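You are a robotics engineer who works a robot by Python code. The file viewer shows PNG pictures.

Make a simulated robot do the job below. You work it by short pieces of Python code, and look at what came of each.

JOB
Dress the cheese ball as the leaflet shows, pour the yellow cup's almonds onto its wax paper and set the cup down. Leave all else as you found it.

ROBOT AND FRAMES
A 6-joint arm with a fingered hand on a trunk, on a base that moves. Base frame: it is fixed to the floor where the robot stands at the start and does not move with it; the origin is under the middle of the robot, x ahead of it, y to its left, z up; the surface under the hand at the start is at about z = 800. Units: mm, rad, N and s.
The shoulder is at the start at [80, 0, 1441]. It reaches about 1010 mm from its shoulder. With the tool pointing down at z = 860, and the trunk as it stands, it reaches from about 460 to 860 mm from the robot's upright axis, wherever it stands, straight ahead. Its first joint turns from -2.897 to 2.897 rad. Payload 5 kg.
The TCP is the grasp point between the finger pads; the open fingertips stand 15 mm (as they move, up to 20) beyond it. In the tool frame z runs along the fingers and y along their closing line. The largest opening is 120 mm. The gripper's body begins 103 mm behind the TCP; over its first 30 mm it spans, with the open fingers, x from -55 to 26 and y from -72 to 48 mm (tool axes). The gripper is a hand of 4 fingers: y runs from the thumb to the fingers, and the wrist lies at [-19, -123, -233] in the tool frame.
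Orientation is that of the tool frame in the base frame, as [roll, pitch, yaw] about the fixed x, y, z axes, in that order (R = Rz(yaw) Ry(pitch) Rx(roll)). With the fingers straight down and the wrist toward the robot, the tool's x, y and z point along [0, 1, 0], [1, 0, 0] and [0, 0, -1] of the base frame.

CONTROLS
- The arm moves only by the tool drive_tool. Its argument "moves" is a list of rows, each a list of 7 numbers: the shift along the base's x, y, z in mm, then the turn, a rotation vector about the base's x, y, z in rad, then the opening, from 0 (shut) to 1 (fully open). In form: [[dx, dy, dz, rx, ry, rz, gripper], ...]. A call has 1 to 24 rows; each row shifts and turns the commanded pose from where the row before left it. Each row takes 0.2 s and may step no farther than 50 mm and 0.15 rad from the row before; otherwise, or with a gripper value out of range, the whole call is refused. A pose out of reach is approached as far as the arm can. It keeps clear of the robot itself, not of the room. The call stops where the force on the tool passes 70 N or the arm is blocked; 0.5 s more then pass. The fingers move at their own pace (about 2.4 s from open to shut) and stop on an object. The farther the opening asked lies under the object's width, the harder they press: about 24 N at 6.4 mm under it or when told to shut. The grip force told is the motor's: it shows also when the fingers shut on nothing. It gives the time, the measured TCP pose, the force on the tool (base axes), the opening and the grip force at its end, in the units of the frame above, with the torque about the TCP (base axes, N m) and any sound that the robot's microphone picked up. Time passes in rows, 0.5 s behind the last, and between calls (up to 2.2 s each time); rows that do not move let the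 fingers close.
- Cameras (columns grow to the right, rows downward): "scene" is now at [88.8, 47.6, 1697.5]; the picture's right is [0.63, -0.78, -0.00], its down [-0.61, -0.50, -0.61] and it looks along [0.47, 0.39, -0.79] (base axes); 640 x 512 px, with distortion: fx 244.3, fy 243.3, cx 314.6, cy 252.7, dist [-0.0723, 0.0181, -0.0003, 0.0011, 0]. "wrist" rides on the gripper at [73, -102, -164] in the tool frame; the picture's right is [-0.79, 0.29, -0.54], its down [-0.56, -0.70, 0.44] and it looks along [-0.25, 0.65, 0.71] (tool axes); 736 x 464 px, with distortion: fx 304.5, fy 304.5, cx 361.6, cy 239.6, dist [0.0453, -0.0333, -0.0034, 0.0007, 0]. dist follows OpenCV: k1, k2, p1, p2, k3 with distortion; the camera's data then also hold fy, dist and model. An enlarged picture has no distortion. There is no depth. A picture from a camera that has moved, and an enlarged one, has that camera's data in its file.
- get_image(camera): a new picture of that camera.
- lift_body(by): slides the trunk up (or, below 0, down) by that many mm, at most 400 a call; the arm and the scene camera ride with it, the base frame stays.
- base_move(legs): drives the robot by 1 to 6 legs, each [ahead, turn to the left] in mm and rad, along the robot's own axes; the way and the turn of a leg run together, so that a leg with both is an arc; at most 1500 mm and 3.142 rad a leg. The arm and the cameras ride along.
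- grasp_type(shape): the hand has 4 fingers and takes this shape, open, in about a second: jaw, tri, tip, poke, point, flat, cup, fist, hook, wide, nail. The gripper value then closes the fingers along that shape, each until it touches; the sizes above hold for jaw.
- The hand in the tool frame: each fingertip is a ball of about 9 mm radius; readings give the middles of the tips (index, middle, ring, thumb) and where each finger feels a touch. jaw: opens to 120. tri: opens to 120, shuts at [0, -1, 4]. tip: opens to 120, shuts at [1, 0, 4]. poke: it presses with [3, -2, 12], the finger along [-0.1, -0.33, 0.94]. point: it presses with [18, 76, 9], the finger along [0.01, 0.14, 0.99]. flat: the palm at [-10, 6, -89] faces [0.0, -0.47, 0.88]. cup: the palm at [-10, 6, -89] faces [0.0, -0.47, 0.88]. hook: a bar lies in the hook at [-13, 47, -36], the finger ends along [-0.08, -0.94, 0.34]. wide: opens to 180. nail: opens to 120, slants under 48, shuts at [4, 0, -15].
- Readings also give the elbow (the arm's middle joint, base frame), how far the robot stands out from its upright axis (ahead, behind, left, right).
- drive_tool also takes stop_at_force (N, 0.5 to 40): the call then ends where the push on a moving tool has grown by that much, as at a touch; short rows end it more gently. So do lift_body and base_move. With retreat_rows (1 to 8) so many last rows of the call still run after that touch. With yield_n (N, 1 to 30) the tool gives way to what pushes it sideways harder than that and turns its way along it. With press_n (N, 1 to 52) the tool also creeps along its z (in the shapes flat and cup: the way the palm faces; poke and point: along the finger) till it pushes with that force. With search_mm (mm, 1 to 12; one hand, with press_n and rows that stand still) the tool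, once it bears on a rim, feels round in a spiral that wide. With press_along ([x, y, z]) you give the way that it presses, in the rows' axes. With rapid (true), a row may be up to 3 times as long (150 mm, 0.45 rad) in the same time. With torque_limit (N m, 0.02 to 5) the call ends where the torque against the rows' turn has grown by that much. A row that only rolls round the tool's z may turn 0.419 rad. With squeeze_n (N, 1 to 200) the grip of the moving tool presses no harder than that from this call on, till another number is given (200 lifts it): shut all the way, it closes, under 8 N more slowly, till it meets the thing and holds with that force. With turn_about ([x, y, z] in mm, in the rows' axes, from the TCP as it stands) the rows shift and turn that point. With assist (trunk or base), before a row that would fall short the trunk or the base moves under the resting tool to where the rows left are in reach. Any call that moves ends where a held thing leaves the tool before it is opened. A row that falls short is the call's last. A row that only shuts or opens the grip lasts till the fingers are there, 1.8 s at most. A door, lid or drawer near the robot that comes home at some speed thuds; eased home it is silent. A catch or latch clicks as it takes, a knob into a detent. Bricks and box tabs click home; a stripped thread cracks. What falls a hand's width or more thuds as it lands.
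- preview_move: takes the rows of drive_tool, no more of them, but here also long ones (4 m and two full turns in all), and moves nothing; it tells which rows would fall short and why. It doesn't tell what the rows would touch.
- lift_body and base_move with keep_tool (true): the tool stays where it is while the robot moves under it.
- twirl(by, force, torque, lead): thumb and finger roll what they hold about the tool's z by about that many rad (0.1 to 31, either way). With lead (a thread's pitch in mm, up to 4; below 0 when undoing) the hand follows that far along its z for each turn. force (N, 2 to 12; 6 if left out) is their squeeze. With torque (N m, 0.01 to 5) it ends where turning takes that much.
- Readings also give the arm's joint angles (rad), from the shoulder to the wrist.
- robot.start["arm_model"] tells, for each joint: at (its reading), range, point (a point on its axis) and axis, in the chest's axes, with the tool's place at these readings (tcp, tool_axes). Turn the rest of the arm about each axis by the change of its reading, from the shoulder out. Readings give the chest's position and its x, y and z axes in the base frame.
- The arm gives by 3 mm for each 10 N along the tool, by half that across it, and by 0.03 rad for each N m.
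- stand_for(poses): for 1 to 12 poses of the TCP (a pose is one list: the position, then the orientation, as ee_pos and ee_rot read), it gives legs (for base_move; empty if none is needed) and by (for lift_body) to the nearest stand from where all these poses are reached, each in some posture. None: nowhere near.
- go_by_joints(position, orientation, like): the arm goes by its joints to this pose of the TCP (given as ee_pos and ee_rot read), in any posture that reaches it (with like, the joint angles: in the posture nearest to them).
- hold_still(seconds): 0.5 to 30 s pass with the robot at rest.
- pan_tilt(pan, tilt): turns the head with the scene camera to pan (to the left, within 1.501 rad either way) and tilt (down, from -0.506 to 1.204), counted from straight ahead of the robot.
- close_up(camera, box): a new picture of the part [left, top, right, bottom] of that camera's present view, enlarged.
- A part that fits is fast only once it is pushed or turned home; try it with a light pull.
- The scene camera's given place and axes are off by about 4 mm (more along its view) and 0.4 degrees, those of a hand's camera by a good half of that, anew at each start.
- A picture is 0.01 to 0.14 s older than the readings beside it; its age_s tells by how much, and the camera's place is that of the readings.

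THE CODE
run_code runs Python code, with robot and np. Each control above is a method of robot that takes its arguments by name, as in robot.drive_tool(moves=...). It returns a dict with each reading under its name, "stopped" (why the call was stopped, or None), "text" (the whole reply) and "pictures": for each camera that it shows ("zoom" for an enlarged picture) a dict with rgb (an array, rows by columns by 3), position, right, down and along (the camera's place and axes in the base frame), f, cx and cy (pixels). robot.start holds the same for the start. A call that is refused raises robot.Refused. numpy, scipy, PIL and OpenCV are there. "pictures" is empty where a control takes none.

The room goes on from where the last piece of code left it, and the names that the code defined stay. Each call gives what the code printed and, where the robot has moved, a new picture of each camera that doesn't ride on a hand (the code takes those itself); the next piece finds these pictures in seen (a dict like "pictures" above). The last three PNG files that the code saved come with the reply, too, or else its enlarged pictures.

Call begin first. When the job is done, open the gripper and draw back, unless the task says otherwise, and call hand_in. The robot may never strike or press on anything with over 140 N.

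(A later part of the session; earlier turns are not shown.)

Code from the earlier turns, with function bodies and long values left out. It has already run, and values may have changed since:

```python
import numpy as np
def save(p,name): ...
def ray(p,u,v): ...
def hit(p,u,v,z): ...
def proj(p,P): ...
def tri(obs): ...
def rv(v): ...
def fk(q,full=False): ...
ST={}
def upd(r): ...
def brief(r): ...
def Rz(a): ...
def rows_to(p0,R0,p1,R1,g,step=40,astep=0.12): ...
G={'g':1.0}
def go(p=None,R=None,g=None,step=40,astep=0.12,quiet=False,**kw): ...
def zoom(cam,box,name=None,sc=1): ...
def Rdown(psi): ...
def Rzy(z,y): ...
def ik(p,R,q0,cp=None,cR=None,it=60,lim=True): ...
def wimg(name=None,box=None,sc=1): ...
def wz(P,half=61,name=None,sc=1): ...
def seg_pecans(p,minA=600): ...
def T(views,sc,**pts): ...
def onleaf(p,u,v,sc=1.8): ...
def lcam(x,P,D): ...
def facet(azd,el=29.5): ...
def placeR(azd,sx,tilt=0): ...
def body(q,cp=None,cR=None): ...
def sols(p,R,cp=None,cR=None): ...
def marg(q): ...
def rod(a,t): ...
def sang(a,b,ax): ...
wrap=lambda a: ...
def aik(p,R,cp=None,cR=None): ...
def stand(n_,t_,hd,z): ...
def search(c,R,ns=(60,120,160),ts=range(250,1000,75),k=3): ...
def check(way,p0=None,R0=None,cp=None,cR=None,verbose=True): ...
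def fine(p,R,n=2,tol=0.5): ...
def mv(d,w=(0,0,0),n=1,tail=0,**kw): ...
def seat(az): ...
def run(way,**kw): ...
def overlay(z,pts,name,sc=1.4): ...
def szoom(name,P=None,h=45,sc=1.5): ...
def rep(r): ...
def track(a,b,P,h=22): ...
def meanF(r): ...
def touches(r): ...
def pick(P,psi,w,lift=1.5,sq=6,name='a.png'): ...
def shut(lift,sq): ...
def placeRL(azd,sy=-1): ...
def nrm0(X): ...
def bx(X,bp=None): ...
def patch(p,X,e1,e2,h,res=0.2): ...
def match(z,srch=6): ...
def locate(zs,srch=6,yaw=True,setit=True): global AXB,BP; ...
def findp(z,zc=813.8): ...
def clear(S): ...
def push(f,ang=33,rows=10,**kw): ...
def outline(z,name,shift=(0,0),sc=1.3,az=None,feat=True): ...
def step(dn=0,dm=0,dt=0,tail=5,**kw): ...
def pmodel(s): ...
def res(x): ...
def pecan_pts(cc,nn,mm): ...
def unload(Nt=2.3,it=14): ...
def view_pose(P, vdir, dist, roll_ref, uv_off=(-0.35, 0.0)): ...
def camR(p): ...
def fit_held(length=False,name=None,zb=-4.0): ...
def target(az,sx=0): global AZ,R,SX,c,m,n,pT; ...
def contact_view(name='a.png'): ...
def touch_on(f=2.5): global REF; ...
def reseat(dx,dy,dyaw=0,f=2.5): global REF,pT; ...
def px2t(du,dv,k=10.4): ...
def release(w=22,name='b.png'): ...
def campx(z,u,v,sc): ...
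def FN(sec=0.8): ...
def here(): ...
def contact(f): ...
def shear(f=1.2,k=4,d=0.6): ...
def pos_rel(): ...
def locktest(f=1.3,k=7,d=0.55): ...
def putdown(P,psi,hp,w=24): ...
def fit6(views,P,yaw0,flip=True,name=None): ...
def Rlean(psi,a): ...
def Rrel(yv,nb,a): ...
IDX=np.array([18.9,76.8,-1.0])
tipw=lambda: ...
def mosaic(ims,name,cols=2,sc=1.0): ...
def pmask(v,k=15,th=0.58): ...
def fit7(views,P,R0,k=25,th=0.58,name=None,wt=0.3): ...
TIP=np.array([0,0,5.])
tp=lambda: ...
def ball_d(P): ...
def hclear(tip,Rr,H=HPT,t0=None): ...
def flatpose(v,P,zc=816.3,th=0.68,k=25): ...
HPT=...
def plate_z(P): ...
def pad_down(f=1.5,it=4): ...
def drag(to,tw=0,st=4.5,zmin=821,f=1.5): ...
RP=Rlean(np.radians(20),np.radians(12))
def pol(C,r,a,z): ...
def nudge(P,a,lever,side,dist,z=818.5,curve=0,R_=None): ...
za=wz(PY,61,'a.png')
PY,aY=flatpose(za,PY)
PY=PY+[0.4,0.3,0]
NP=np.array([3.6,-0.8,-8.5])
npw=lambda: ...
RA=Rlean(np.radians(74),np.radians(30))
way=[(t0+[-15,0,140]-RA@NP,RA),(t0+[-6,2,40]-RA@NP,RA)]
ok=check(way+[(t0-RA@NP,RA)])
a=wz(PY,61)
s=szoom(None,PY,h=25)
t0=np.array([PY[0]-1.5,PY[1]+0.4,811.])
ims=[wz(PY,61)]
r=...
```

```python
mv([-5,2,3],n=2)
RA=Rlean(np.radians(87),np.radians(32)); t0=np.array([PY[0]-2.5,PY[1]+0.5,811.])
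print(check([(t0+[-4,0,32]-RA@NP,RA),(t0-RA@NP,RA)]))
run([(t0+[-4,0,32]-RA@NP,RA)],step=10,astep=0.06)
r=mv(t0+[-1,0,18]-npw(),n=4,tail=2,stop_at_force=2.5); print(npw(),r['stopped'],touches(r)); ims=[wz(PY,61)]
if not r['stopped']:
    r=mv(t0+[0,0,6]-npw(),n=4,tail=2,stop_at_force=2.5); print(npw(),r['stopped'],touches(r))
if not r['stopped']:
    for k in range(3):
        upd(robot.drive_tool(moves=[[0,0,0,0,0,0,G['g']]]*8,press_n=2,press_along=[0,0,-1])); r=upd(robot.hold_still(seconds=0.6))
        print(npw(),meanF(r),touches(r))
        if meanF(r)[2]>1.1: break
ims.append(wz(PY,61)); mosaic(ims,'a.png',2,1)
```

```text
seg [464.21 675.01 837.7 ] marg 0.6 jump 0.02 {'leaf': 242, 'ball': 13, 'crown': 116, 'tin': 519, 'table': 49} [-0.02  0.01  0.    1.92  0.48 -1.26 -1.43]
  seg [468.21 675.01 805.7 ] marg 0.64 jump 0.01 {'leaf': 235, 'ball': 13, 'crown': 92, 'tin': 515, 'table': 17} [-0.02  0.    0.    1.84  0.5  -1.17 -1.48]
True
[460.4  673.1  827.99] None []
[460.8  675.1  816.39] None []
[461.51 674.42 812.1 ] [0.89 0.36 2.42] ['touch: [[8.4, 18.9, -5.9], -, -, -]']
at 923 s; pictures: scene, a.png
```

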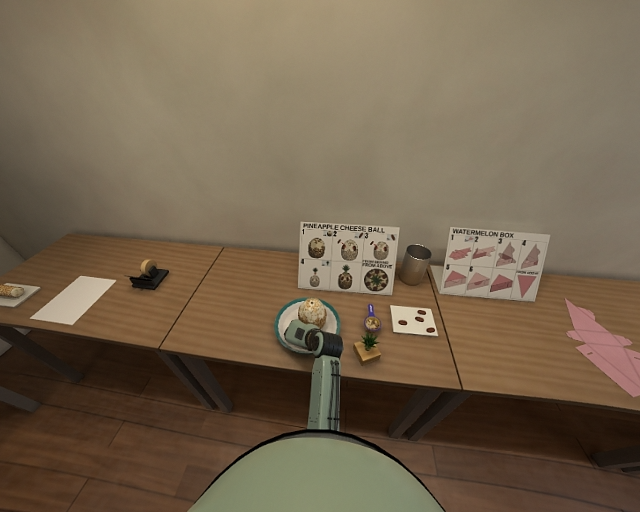

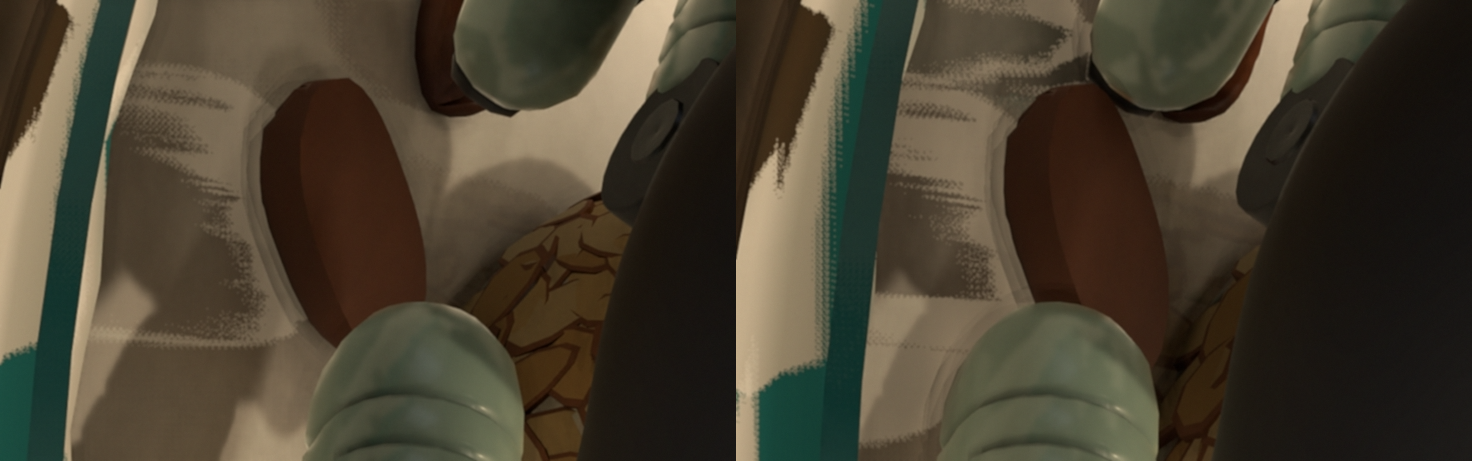

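```python
r=mv([0,0,1.2],tail=1); r=mv([4.5,0,0],n=3,tail=2,stop_at_force=2); print(npw(),r['stopped'],touches(r))
if not r['stopped']:
    upd(robot.drive_tool(moves=[[0,0,0,0,0,0,G['g']]]*6,press_n=1.5,press_along=[0,0,-1])); print(npw())
    G['g']=0; r=upd(robot.drive_tool(moves=[[0,0,0,0,0,0,0]]*6,squeeze_n=4,press_n=1.5,press_along=[0,0,-1])); print(npw(),meanF(r),r['opening'],r['grip_force'],touches(r),r['fingertips'])
    r=mv([-2,0,10],n=3,tail=1); ims=[]
    for k in range(4):
        r=upd(robot.hold_still(seconds=2)); print(r['opening'],r['grip_force'],touches(r)); ims.append(wz(npw(),50))
    mosaic(ims,'a.png',2,0.8)
```

```text
[462.31 676.52 812.3 ] stopped in row 4: the force on the tool changed by as much as was asked; the commanded pose now lies on the row's line, as far along as the tool got ['touch: [[7.2, 19.4, -5.4], -, -, -]']
at 925 s; pictures: scene
```

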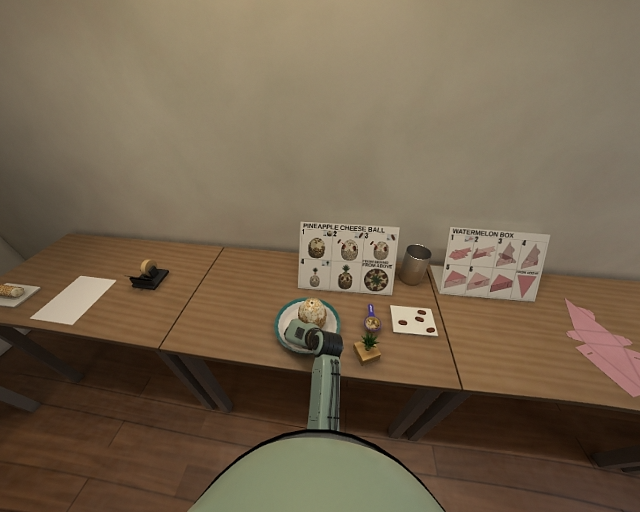

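```python
r=mv([0,0,3],tail=2); r=mv([465.5-npw()[0],674.5-npw()[1],0],n=3,tail=2,stop_at_force=2.5); print(npw(),r['stopped'],touches(r))
if not r['stopped']:
    for k in range(3):
        upd(robot.drive_tool(moves=[[0,0,0,0,0,0,G['g']]]*8,press_n=1.5,press_along=[0,0,-1])); r=upd(robot.hold_still(seconds=0.6))
        print(npw(),meanF(r),touches(r))
        if meanF(r)[2]>0.9: break
    G['g']=0; r=upd(robot.drive_tool(moves=[[0,0,0,0,0,0,0]]*6,squeeze_n=4,press_n=1.5,press_along=[0,0,-1])); print(npw(),meanF(r),r['opening'],r['grip_force'],touches(r),r['fingertips'])
    r=mv([-2,0,10],n=3,tail=1); ims=[]
    for k in range(4):
        r=upd(robot.hold_still(seconds=2)); print(r['opening'],r['grip_force'],touches(r)); ims.append(wz(npw(),50))
    mosaic(ims,'a.png',2,0.8)
```

```text
[464.1  675.12 816.88] stopped in row 2: the force on the tool changed by as much as was asked; the commanded pose now lies on the row's line, as far along as the tool got ['touch: [-, -, [-44.2, 12.8, -37.4], -]']
at 927 s; pictures: scene
```

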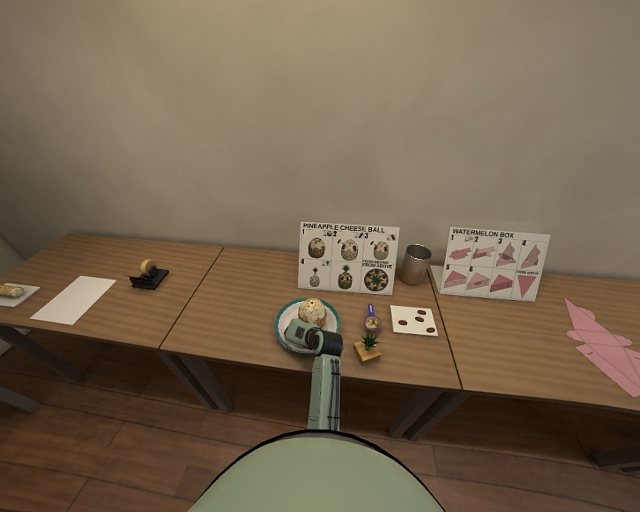

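```python
r=mv([-1.2,0,0],tail=2); print(npw(),touches(r),meanF(r))
for k in range(3):
    upd(robot.drive_tool(moves=[[0,0,0,0,0,0,G['g']]]*8,press_n=1.5,press_along=[0,0,-1])); r=upd(robot.hold_still(seconds=0.6))
    print(npw(),meanF(r),touches(r))
    if meanF(r)[2]>0.9: break
G['g']=0; r=upd(robot.drive_tool(moves=[[0,0,0,0,0,0,0]]*6,squeeze_n=4,press_n=1.5,press_along=[0,0,-1])); print(npw(),meanF(r),r['opening'],r['grip_force'],touches(r),r['fingertips'])
r=mv([-3,0,10],n=3,tail=1); ims=[]
for k in range(4):
    r=upd(robot.hold_still(seconds=2)); print(r['opening'],r['grip_force'],touches(r)); ims.append(wz(npw(),50))
mosaic(ims,'a.png',2,0.8)
```

```text
[463.8  675.62 815.79] [] [-0.45  0.44  0.14]
[462.8  676.9  812.89] [-0.51  1.33  3.07] ['touch: [[8.4, 17.5, -5.2], -, -, -]']
[462.8  675.82 812.99] [-0.14  0.16  1.5 ] 14.1 2.7 ['touch: [[6.3, 7.7, -9.8], -, -, [2.3, -12.7, -11.8]]'] [[5.0, 13.9, -15.6], [-11.4, -4.2, -63.8], [-32.7, -7.0, -73.0], [2.8, -19.8, -17.0]]
13.2 3.3 ['touch: [[1.1, 7.0, -10.7], -, -, [1.4, -12.6, -8.1]]']
13.2 3.0 ['touch: [[1.1, 6.9, -9.5], -, -, [2.9, -11.8, -7.8]]']
13.2 3.0 ['touch: [[1.2, 7.4, -10.0], -, -, [1.9, -12.2, -8.3]]']
13.2 3.4 ['touch: [[0.2, 7.5, -10.2], -, -, [1.7, -11.6, -7.3]]']
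at 940 s; pictures: scene, a.png
```

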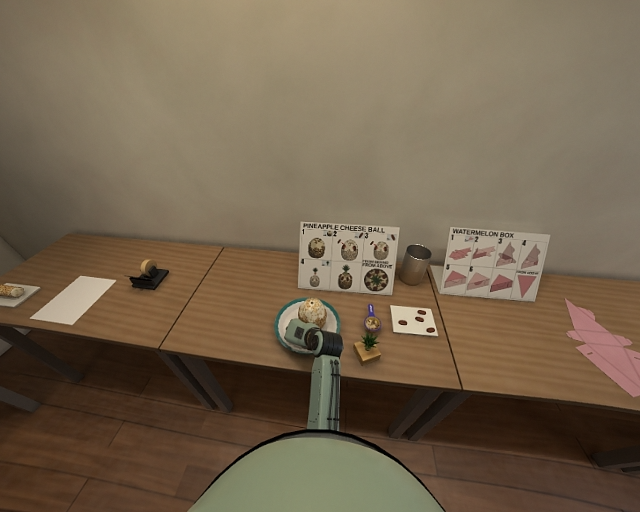

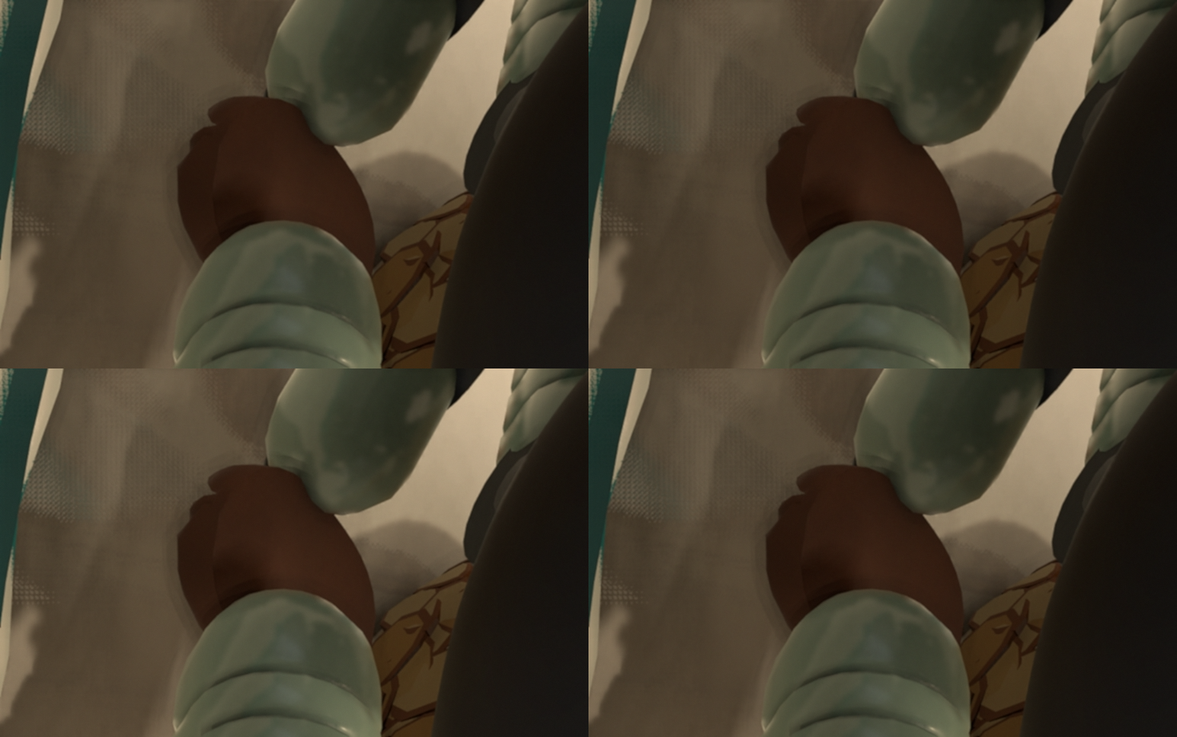

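```python
RB=Rlean(-0.3,np.radians(-56)); PB=np.array([712,348,812.])
W=lambda P,Rr:(np.array(P,float)-Rr@NP,Rr)
way=[W([448,676,880],RA),W([455,640,930],Rlean(1.3,0.5)),W([530,560,950],Rlean(0.8,0.3)),W([680,540,930],Rlean(0.3,0.0)),W([740,420,920],Rlean(-0.1,-0.3)),W(PB+[0,0,80],RB),W(PB+[0,0,45],RB)]
ok=check(way+[W(PB+[0,0,12],RB)]); print(ok)
```

```text
seg [455.59 676.4  874.7 ] marg 0.54 jump 0.01 {'leaf': 240, 'ball': 17, 'crown': 102, 'tin': 518, 'table': 29} [-0.03  0.02  0.    2.03  0.46 -1.35 -1.37]
  seg [462.18 638.84 924.27] marg 0.41 jump 0.02 {'leaf': 272, 'ball': 40, 'crown': 114, 'tin': 515, 'table': 86} [ 0.    0.07  0.    2.16  0.35 -1.49 -1.12]
  seg [534.83 556.43 942.94] marg 0.41 jump 0.03 {'leaf': 230, 'ball': 39, 'crown': 66, 'tin': 391, 'table': 136} [ 0.14  0.26  0.    2.01  0.21 -1.59 -0.72]
  seg [681.83 536.8  921.5 ] marg 0.42 jump 0.05 {'leaf': 90, 'ball': 60, 'crown': 66, 'tin': 229, 'table': 138} [ 0.2   0.58  0.    1.42  0.16 -1.37 -0.24]
  seg [740.7  419.   910.82] marg 0.63 jump 0.03 {'leaf': 64, 'ball': 121, 'crown': 123, 'tin': 109, 'table': 126} [ 0.43  0.7   0.    1.12  0.31 -1.19 -0.01]
  seg [714.25 352.57 884.26] marg 0.82 jump 0.06 {'leaf': 64, 'ball': 235, 'crown': 143, 'tin': 109, 'table': 67} [ 0.69  0.63  0.    0.86  1.07 -1.02 -0.17]
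  seg [714.25 352.57 849.26] marg 0.65 jump 0.01 {'leaf': 108, 'ball': 283, 'crown': 143, 'tin': 128, 'table': 33} [ 0.69  0.67  0.    0.68  1.15 -0.96 -0.32]
  seg [714.25 352.57 816.26] marg 0.33 jump 0.04 {'leaf': 95, 'ball': 283, 'crown': 138, 'tin': 128, 'table': 0} [ 0.69  0.78  0.    0.36  1.31 -0.88 -0.57]
False
at 940 s; pictures: none, as the robot has not moved
```

```python
RB=Rlean(np.radians(-25),np.radians(32)); PB=np.array([708,340,812.])
way=[W([448,676,880],RA),W([455,640,930],Rlean(1.3,0.5)),W([530,560,950],Rlean(0.8,0.45)),W([680,520,930],Rlean(0.2,0.45)),W([708,380,900],RB),W(PB+[0,0,25],RB)]
ok=check(way); print(ok)
if ok:
    print(run(way,step=12,astep=0.04)); r=ST['r']; print(npw(),r['opening'],touches(r))
    a=wz(npw(),61); s=szoom(None,npw(),h=30); mosaic([a,s],'a.png',2,1)
```

```text
seg [455.59 676.4  874.7 ] marg 0.54 jump 0.01 {'leaf': 240, 'ball': 17, 'crown': 102, 'tin': 518, 'table': 29} [-0.03  0.02  0.    2.03  0.46 -1.35 -1.37]
  seg [462.18 638.84 924.27] marg 0.41 jump 0.02 {'leaf': 272, 'ball': 40, 'crown': 114, 'tin': 515, 'table': 86} [ 0.    0.07  0.    2.16  0.35 -1.49 -1.12]
  seg [535.53 555.74 943.91] marg 0.41 jump 0.02 {'leaf': 235, 'ball': 38, 'crown': 67, 'tin': 400, 'table': 136} [ 0.08  0.2   0.    2.06  0.08 -1.5  -0.76]
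  seg [682.16 513.36 923.91] marg 0.51 jump 0.05 {'leaf': 92, 'ball': 55, 'crown': 66, 'tin': 237, 'table': 137} [ 0.04  0.54  0.    1.46 -0.37 -1.32 -0.19]
  seg [705.53 372.81 894.7 ] marg 0.66 jump 0.06 {'leaf': 76, 'ball': 84, 'crown': 112, 'tin': 125, 'table': 106} [ 0.15  0.77  0.    0.92 -0.76 -1.35  0.38]
  seg [705.53 332.81 831.7 ] marg 0.66 jump 0.02 {'leaf': 62, 'ball': 128, 'crown': 95, 'tin': 110, 'table': 43} [ 0.21  0.78  0.    0.71 -0.79 -1.16  0.48]
True
True
[708.18 340.47 837.32] 13.2 ['touch: [[2.0, 7.2, -9.7], -, -, [3.7, -11.7, -7.7]]']
at 956 s; pictures: scene, a.png
```

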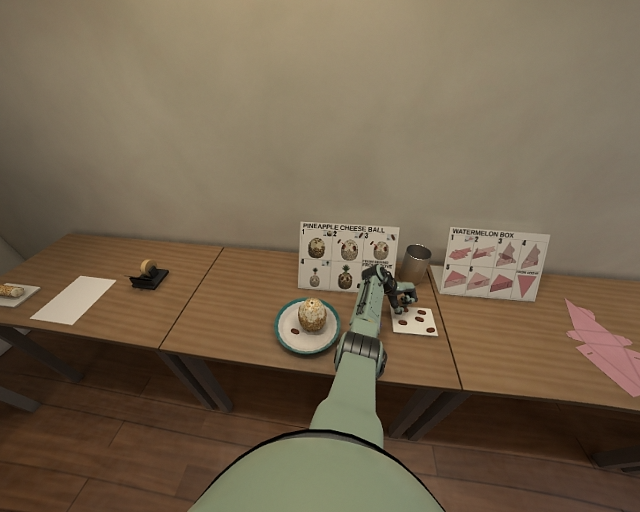

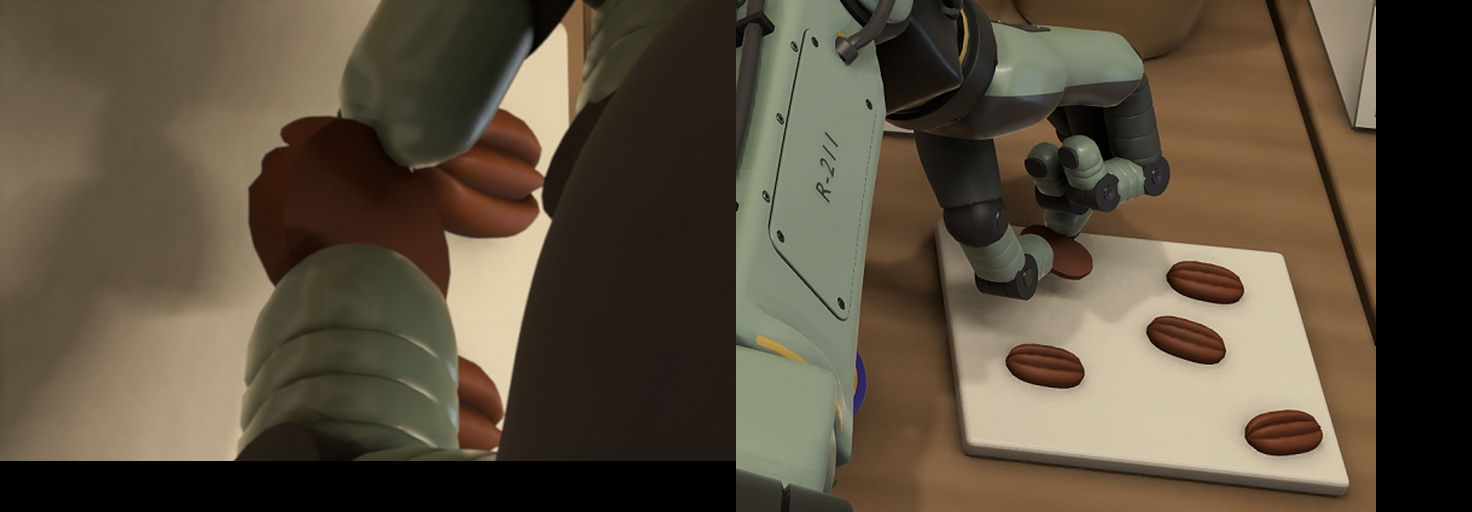

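```python
r=mv([0,0,-15],n=4,tail=1,stop_at_force=2); print(npw(),r['stopped'])
for k in range(4):
    upd(robot.drive_tool(moves=[[0,0,0,0,0,0,0]]*8,press_n=1.2,press_along=[0,0,-1])); r=upd(robot.hold_still(seconds=0.6)); print(npw(),meanF(r),touches(r))
    if meanF(r)[2]>0.7: break
upd(robot.drive_tool(moves=[[0,0,0,0,0,0,0]]*5,squeeze_n=1.5)); G['g']=26/120; mv([0,0,0],tail=2); mv([0,0,15],n=3); mv([0,0,80],n=3)
r=upd(robot.grasp_type(shape='tip')); G['g']=29/120; r=upd(robot.drive_tool(moves=[[0,0,0,0,0,0,G['g']]]*2,squeeze_n=4))
P0=np.array([708,338,821.3]); za=wz(P0,61,'a.png'); PY,aY=flatpose(za,P0,821.3,k=15)
go(np.array([690,330,930.]),Rdown(-0.3),quiet=True); zb=wz(P0,61,'b.png'); PY2,aY2=flatpose(zb,P0,821.3,k=15)
```

```text
[708.93 340.76 820.82] None
[710.22 341.67 820.8 ] [0.24 0.1  1.57] ['touch: [[0.9, 7.0, -10.0], -, -, [3.3, -12.6, -8.4]]']
[709.3 341.4] [21.4 37.5] long axis 75
[709.5 339.7] [21.5 35.6] long axis 71
at 969 s; pictures: scene, a.png, b.png
```

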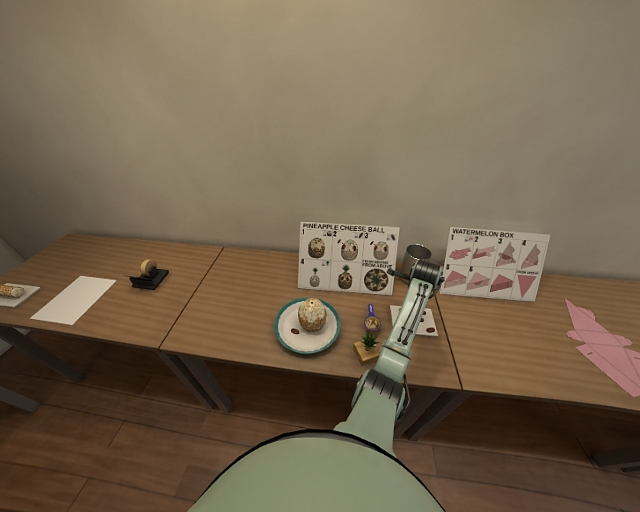

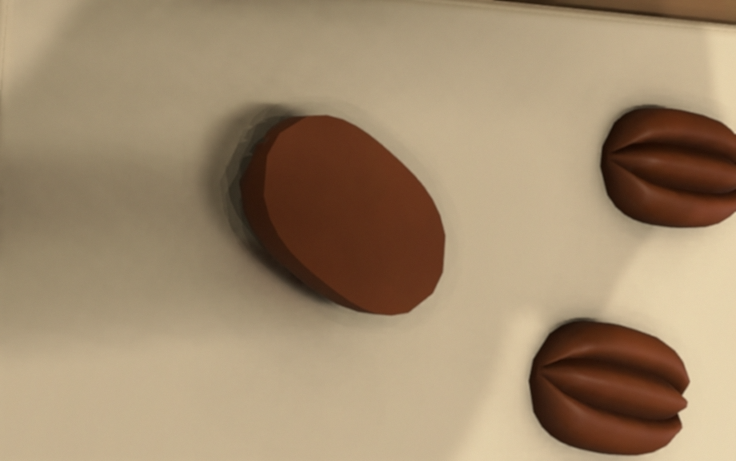

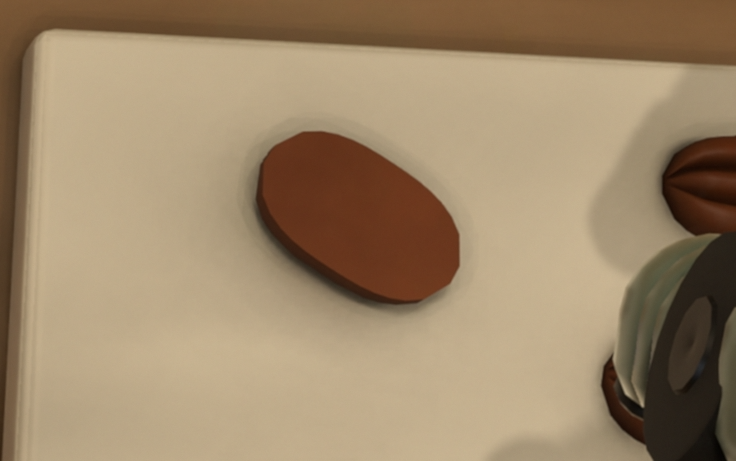

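```python
_clear0=clear if '_clear0' not in globals() else _clear0
def clear(S):
    o=_clear0(S); P=S[:,:3]; r=S[:,3]
    C=np.c_[np.full(len(P),597),np.full(len(P),447),np.clip(P[:,2],800,810)]; d1=(np.linalg.norm(P-C,axis=1)-r-38).min()
    Hs=np.linspace([627,456,836],[685,472,842],6); d2=(np.linalg.norm(P[:,None]-Hs,axis=2)-r[:,None]-9).min()
    o['cup']=int(min(d1,d2)); return o
PY=np.array([709.6,339.5,821.3]); RA=Rlean(np.radians(-22),np.radians(57)); WT=lambda P,Rr:(np.array(P,float)-Rr@TIP,Rr)
way=[WT(PY+[0,0,110],Rlean(np.radians(-22),np.radians(35))),WT(PY+[0,0,70],RA),WT(PY+[0,0,25],RA)]
print(check(way+[WT(PY,RA)]))
RB=Rlean(np.radians(-25),np.radians(-55)); print(check([WT([714,362,870],RB),WT([714,362,829],RB)]))
```

```text
Traceback (most recent call last):
  File "code133", line 9, in <module>
    print(check(way+[WT(PY,RA)]))
          ~~~~~^^^^^^^^^^^^^^^^^
  File "code20", line 7, in check
    s=aik(p0+t*(p1-p0),rv(w*t)@R0,cp,cR)
  File "code18", line 11, in aik
    Rc=cR.T@R; w=cR.T@(np.array(p,float)+R@WT-cp)-SH; D=np.linalg.norm(w)
                                         ~^~~
ValueError: matmul: Input operand 1 does not have enough dimensions (has 0, gufunc core with signature (n?,k),(k,m?)->(n?,m?) requires 1)
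at 969 s; pictures: none, as the robot has not moved
```

```python
WTP=WT
p_,R_,pts_,axs_=fk(ST['q'],True); WT=R_.T@(pts_[5]-p_); print(WT)
s=aik(ST['p'],ST['R']); print(s[0],ST['q'])
way=[WTP(PY+[0,0,110],Rlean(np.radians(-22),np.radians(35))),WTP(PY+[0,0,70],RA),WTP(PY+[0,0,25],RA)] if False else None
WTP=lambda P,Rr:(np.array(P,float)-Rr@TIP,Rr)
way=[WTP(PY+[0,0,110],Rlean(np.radians(-22),np.radians(35))),WTP(PY+[0,0,70],RA),WTP(PY+[0,0,25],RA)]
print(check(way+[WTP(PY,RA)]))
RB=Rlean(np.radians(-25),np.radians(-55)); print(check([WTP([714,362,870],RB),WTP([714,362,829],RB)]))
```

```text
[ -19.45 -122.87 -233.01]
[ 0.43  0.61  0.    1.4  -0.07 -1.36  0.1 ] [ 0.44  0.61  0.    1.4  -0.07 -1.37  0.1 ]
  seg [710.67 342.16 935.4 ] marg 0.63 jump 0.05 {'leaf': 98, 'ball': 169, 'crown': 147, 'tin': 125, 'table': 146, 'cup': 124} [ 0.18  0.77  0.    1.01 -0.76 -1.37  0.23]
  seg [711.17 343.39 894.02] marg -9 jump 0.14 {'leaf': 65, 'ball': 102, 'crown': 142, 'tin': 108, 'table': 102, 'cup': 76} [ 0.1   0.99  0.    0.32 -1.13 -1.25  0.54]
  seg [711.17 343.39 849.02] marg -9 jump 0 {} None
  seg [711.17 343.39 824.02] marg -9 jump 0 {} None
False
  seg [712.27 358.29 872.87] marg 0.64 jump 0.09 {'leaf': 121, 'ball': 254, 'crown': 130, 'tin': 138, 'table': 57, 'cup': 81} [ 0.66  0.52  0.    1.04  0.96 -0.9   0.  ]
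  seg [712.27 358.29 831.87] marg 0.84 jump 0.01 {'leaf': 105, 'ball': 269, 'crown': 117, 'tin': 137, 'table': 16, 'cup': 61} [ 0.66  0.55  0.    0.87  1.06 -0.83 -0.15]
True
at 969 s; pictures: none, as the robot has not moved
```

```python
for cz in (1330,1300,1270):
    cp=ST['cp'].copy(); cp[2]=cz
    for P,psi,a in [(PY,-22,57),(PY,-15,57),(PY+[0,0,100],-20,45),([714,362,829],-25,-55),([710,350,930],-22,0)]:
        Rr=Rlean(np.radians(psi),np.radians(a)); s=aik(WTP(P,Rr)[0],Rr,cp,ST['cR'])
        print(cz,psi,a,(s[0],round(marg(s[0]),2),clear(body(s[0],cp,ST['cR']))) if s else None)
```

```text
1330 -22 57 None
1330 -15 57 (array([ 0.1 ,  0.94,  0.  ,  0.28, -1.22, -1.14,  0.57]), 0.25, {'leaf': 28, 'ball': 44, 'crown': 82, 'tin': 112, 'table': 25, 'cup': 16})
1330 -20 45 (array([ 0.14,  0.8 ,  0.  ,  0.96, -0.9 , -1.39,  0.17]), 0.62, {'leaf': 84, 'ball': 140, 'crown': 124, 'tin': 119, 'table': 131, 'cup': 110})
1330 -25 -55 (array([ 0.66,  0.52,  0.  ,  1.03,  0.97, -0.9 , -0.01]), 0.99, {'leaf': 105, 'ball': 269, 'crown': 113, 'tin': 137, 'table': 16, 'cup': 61})
1330 -22 0 (array([ 0.38,  0.69,  0.  ,  1.38, -0.15, -1.44,  0.22]), 0.57, {'leaf': 124, 'ball': 245, 'crown': 137, 'tin': 139, 'table': 152, 'cup': 134})
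1300 -22 57 None
1300 -15 57 (array([ 0.1 ,  0.83,  0.  ,  0.6 , -1.14, -1.22,  0.36]), 0.57, {'leaf': 28, 'ball': 45, 'crown': 58, 'tin': 112, 'table': 25, 'cup': 16})
1300 -20 45 (array([ 0.14,  0.82,  0.  ,  1.03, -0.89, -1.44,  0.11]), 0.57, {'leaf': 84, 'ball': 140, 'crown': 110, 'tin': 119, 'table': 131, 'cup': 110})
1300 -25 -55 (array([ 0.66,  0.51,  0.  ,  1.13,  0.91, -0.95,  0.09]), 1.06, {'leaf': 105, 'ball': 269, 'crown': 108, 'tin': 137, 'table': 16, 'cup': 61})
1300 -22 0 (array([ 0.38,  0.72,  0.  ,  1.42, -0.15, -1.51,  0.21]), 0.5, {'leaf': 124, 'ball': 245, 'crown': 123, 'tin': 139, 'table': 152, 'cup': 134})
1270 -22 57 (array([ 0.09,  0.98,  0.  ,  0.38, -1.16, -1.3 ,  0.48]), 0.34, {'leaf': 26, 'ball': 58, 'crown': 75, 'tin': 105, 'table': 25, 'cup': 15})
1270 -15 57 (array([ 0.1 ,  0.8 ,  0.  ,  0.75, -1.1 , -1.27,  0.25]), 0.72, {'leaf': 28, 'ball': 46, 'crown': 44, 'tin': 112, 'table': 25, 'cup': 16})
1270 -20 45 (array([ 0.14,  0.83,  0.  ,  1.08, -0.88, -1.48,  0.05]), 0.53, {'leaf': 84, 'ball': 140, 'crown': 95, 'tin': 119, 'table': 131, 'cup': 110})
1270 -25 -55 (array([ 0.66,  0.51,  0.  ,  1.22,  0.86, -1.01,  0.17]), 1.0, {'leaf': 105, 'ball': 269, 'crown': 104, 'tin': 137, 'table': 16, 'cup': 61})
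1270 -22 0 (array([ 0.38,  0.75,  0.  ,  1.44, -0.15, -1.57,  0.2 ]), 0.44, {'leaf': 124, 'ball': 245, 'crown': 109, 'tin': 139, 'table': 152, 'cup': 134})
at 969 s; pictures: none, as the robot has not moved
```

```python
go(ST['p']+[0,0,70],quiet=True); upd(robot.lift_body(by=-68)); print(ST['cp'],ST['p'])
RA=Rlean(np.radians(-17),np.radians(56))
way=[WTP(PY+[0,0,110],Rlean(np.radians(-17),np.radians(35))),WTP(PY+[0,0,70],RA),WTP(PY+[0,0,25],RA)]
if check(way+[WTP(PY,RA)]):
    print(run(way,step=25,astep=0.1))
    t0=PY+1.5*np.array([0.33,0.95,0])
    r=mv(t0+[0,0,12]-tp(),n=4,tail=2,stop_at_force=2.5); print(tp(),r['stopped'],touches(r))
    r=mv(t0+[0,0,4]-tp(),n=3,tail=2,stop_at_force=2.5); print(tp(),r['stopped'],touches(r))
    for k in range(3):
        upd(robot.drive_tool(moves=[[0,0,0,0,0,0,G['g']]]*8,press_n=1.5,press_along=[0,0,-1])); r=upd(robot.hold_still(seconds=0.6))
        print(tp(),meanF(r),touches(r))
        if meanF(r)[2]>0.9: break
    a=wz(PY,61); s=szoom(None,PY,h=22); mosaic([a,s],'a.png',2,1)
```

```text
[ -87.6  442.4 1298.2] [689.6 328.2 934.2]
  seg [710.44 342.24 935.4 ] marg 0.48 jump 0.04 {'leaf': 97, 'ball': 163, 'crown': 111, 'tin': 128, 'table': 146, 'cup': 126} [ 0.2   0.77  0.    1.22 -0.69 -1.46  0.02]
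  seg [710.81 343.46 894.1 ] marg 0.55 jump 0.03 {'leaf': 61, 'ball': 90, 'crown': 89, 'tin': 112, 'table': 95, 'cup': 70} [ 0.1   0.81  0.    0.86 -1.07 -1.35  0.16]
  seg [710.81 343.46 849.1 ] marg 0.66 jump 0.01 {'leaf': 40, 'ball': 62, 'crown': 72, 'tin': 110, 'table': 50, 'cup': 32} [ 0.1   0.83  0.    0.7  -1.1  -1.28  0.29]
  seg [710.81 343.46 824.1 ] marg 0.52 jump 0.01 {'leaf': 28, 'ball': 50, 'crown': 64, 'tin': 110, 'table': 25, 'cup': 16} [ 0.1   0.86  0.    0.56 -1.13 -1.23  0.39]
True
[708.09 339.53 831.21] None []
[711.39 342.53 827.51] None []
[711.39 341.33 822.01] [-0.12 -0.22 -0.03] []
[710.19 342.44 822.4 ] [0.04 0.02 2.5 ] ['touch: [[4.2, 26.0, 15.9], -, -, [5.4, -28.5, 15.8]]']
at 983 s; pictures: scene, a.png
```

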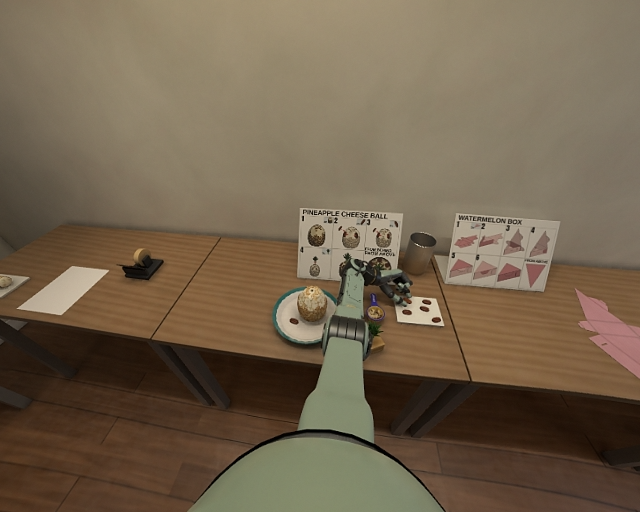

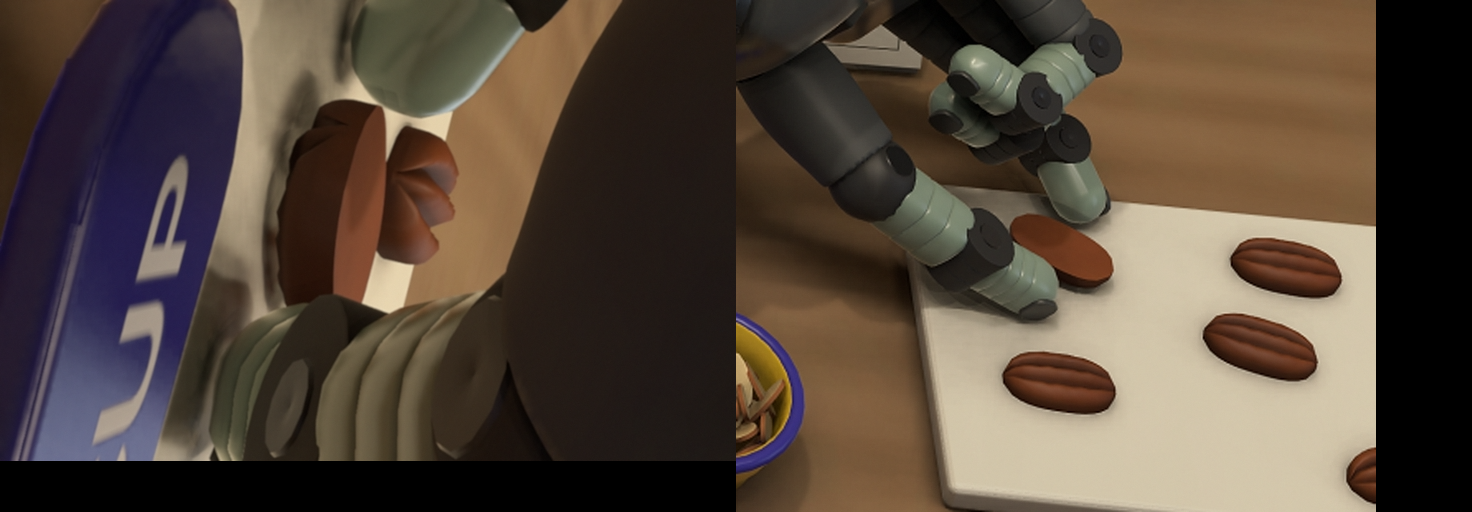

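```python
G['g']=0; r=upd(robot.drive_tool(moves=[[0,0,0,0,0,0,0]]*6,squeeze_n=4,press_n=1.5,press_along=[0,0,-1])); print(tp(),meanF(r),r['opening'],r['grip_force'],touches(r),r['fingertips'])
r=mv([0,0,10],n=4,tail=1); ims=[]
for k in range(3):
    r=upd(robot.hold_still(seconds=1.2)); print(r['opening'],r['grip_force'],touches(r)); ims.append(wz(tp(),50))
ims.append(szoom(None,PY,h=22))
mosaic(ims,'a.png',2,0.8)
```

```text
[710.09 341.54 823.4 ] [ 0.42 -0.14  2.4 ] 12.2 3.7 ['touch: [[3.1, 13.1, 8.9], -, -, [1.0, -9.4, 5.1]]'] [[1.9, 17.6, 6.3], [-10.7, -3.7, -63.1], [-32.8, -7.2, -71.8], [0.5, -17.5, 3.8]]
12.0 3.6 ['touch: [[2.2, 9.6, 5.1], -, -, [2.3, -9.5, 4.6]]']
12.0 2.6 ['touch: [[2.2, 9.6, 4.1], -, -, [1.6, -8.9, 4.3]]']
12.0 2.9 ['touch: [[1.7, 9.2, 4.4], -, -, [2.0, -9.0, 4.7]]']
at 989 s; pictures: scene, a.png
```

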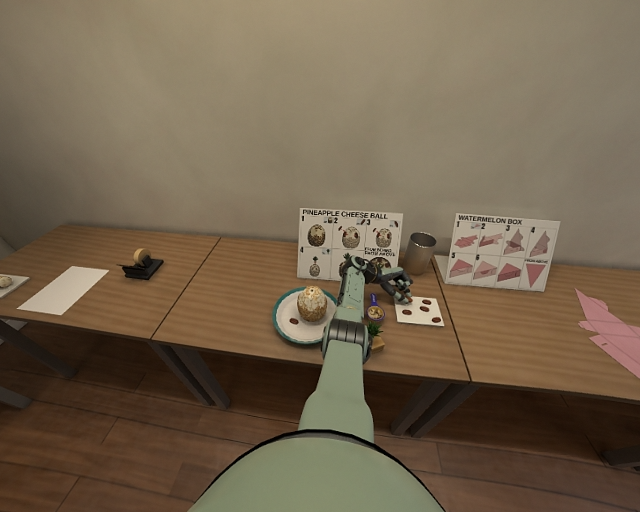

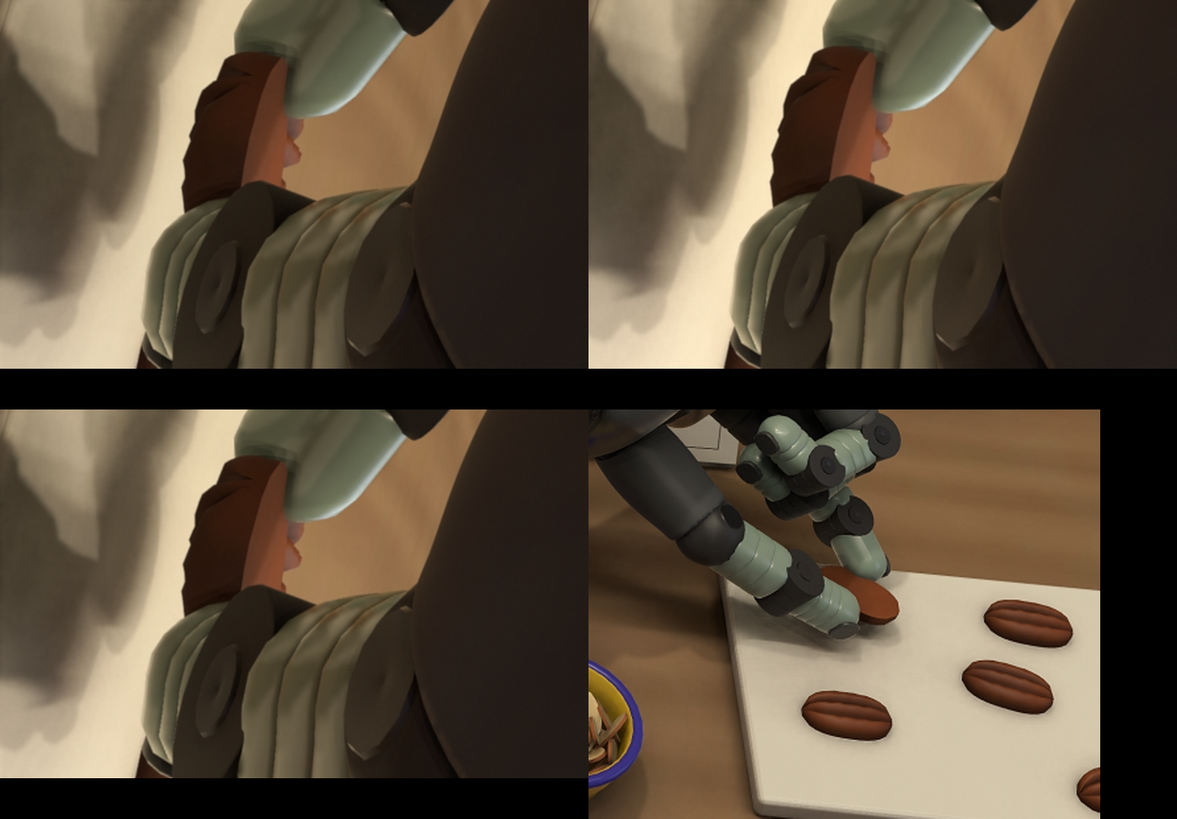

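```python
way=[WTP([710,342,848],RA)]+[WTP([710+4*k/8,342+18*k/8,850],Rlean(np.radians(-17-6*k/8),np.radians(56-112*k/8))) for k in range(1,9)]
RB=way[-1][1]
ok=check(way,verbose=False); print(ok,check([WTP([714,360,828],RB)],*way[-1]))
if ok:
    print(run(way,step=15,astep=0.06)); r=ST['r']; print(tp(),r['opening'],touches(r))
    a=wz(tp(),61); s=szoom(None,tp(),h=25); mosaic([a,s],'a.png',2,1)
```

```text
seg [712.38 356.18 830.8 ] marg 0.99 jump 0.0 {'leaf': 104, 'ball': 273, 'crown': 113, 'tin': 136, 'table': 14, 'cup': 64} [ 0.67  0.54  0.    1.07  0.96 -0.98  0.02]
True True
True
[714.59 361.33 850.2 ] 12.0 ['touch: [[2.0, 9.8, 4.9], -, -, [2.3, -9.0, 5.1]]']
at 1001 s; pictures: scene, a.png
```

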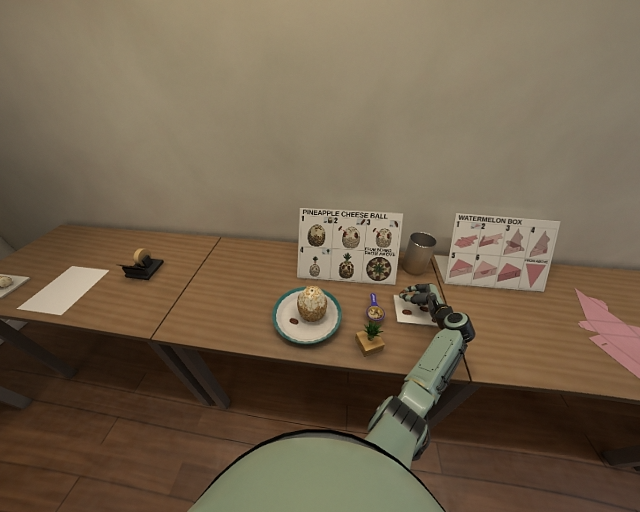

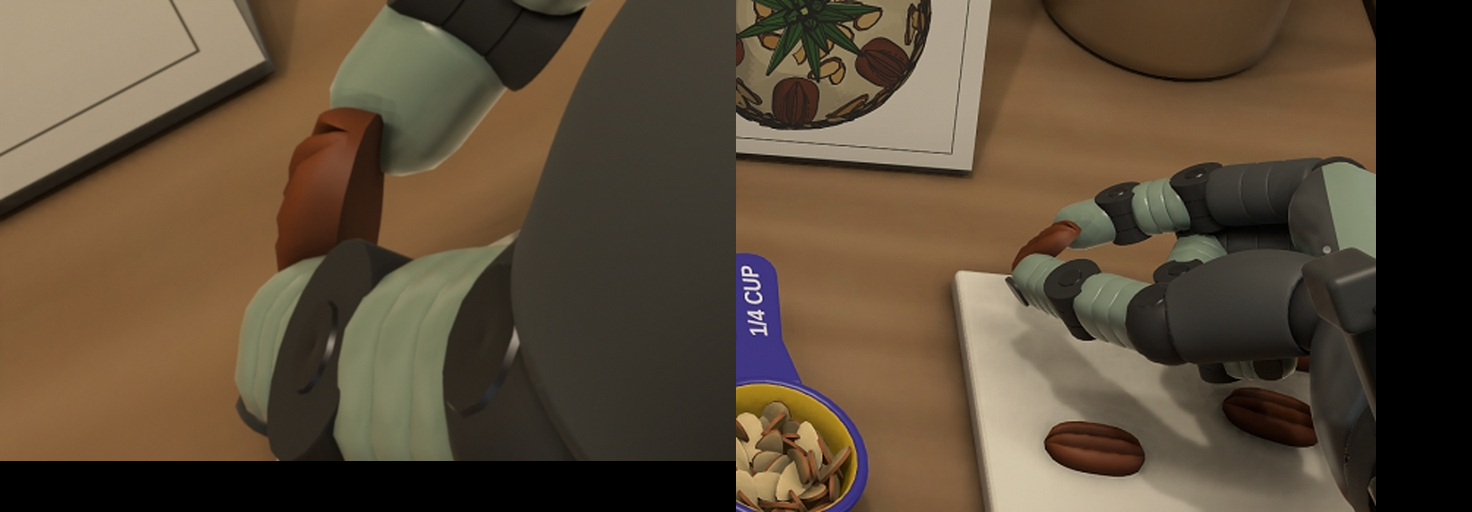

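```python
r=mv([0,-2,-15],n=5,tail=2,stop_at_force=1.5); print(tp(),r['stopped'],touches(r))
if not r['stopped']:
  for k in range(4):
    upd(robot.drive_tool(moves=[[0,0,0,0,0,0,0]]*8,press_n=1.2,press_along=[0,0,-1])); r=upd(robot.hold_still(seconds=0.6)); print(tp(),meanF(r),touches(r),r['opening'])
    if meanF(r)[2]>0.7 or tp()[2]<827: break
a=wz(tp(),61); s=szoom(None,tp(),h=25); mosaic([a,s],'a.png',2,1)
```

```text
[714.19 357.73 835.9 ] None ['touch: [[1.8, 9.0, 5.3], -, -, [1.8, -9.0, 5.5]]']
[714.19 359.93 831.1 ] [-0.41 -0.14  0.2 ] ['touch: [[2.4, 10.2, 4.7], -, -, [1.9, -8.5, 5.2]]'] 12.0
[712.99 358.03 830.  ] [ 0.24 -0.46  0.94] ['touch: [[2.7, 9.5, 4.8], -, -, [1.9, -8.9, 4.8]]'] 11.9
at 1007 s; pictures: scene, a.png
```

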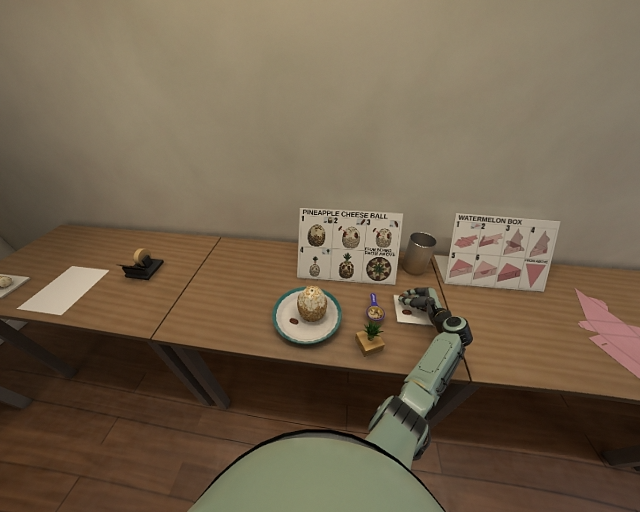

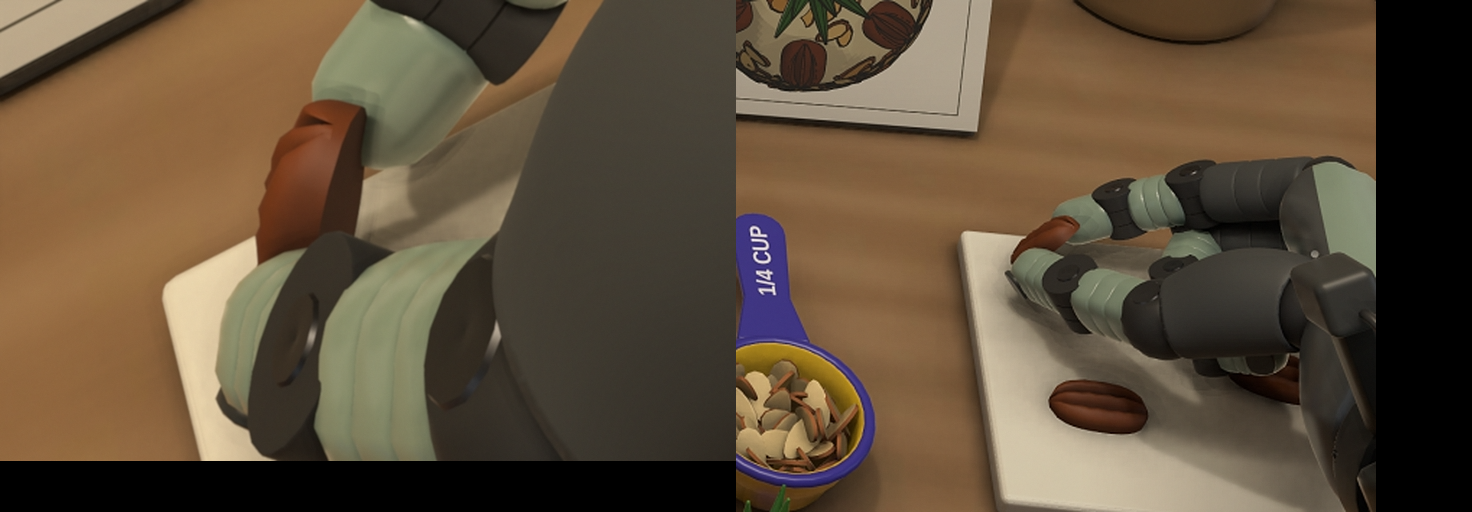

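```python
r=mv([-1.2,-2.8,-1.5],n=3,tail=2,stop_at_force=3); print(tp(),r['stopped'],touches(r),meanF(r),r['opening'])
upd(robot.drive_tool(moves=[[0,0,0,0,0,0,0]]*4,squeeze_n=1.5)); G['g']=28/120; mv([0,0,0],tail=3)
s=szoom(None,tp(),h=25)
mv([0,0,40],n=4); run([WTP([712,345,900],Rlean(-0.35,-0.5)),(np.array([690,330,930.]),Rdown(-0.2))],step=25)
zb=wz(np.array([700,320,812]),90); mosaic([s,zb],'a.png',2,1)
```

```text
[712.99 357.33 827.9 ] None ['touch: [[1.8, 10.0, 4.8], -, -, [2.5, -9.0, 4.7]]'] [ 0.32 -0.32  1.19] 11.9
at 1015 s; pictures: scene, a.png
```

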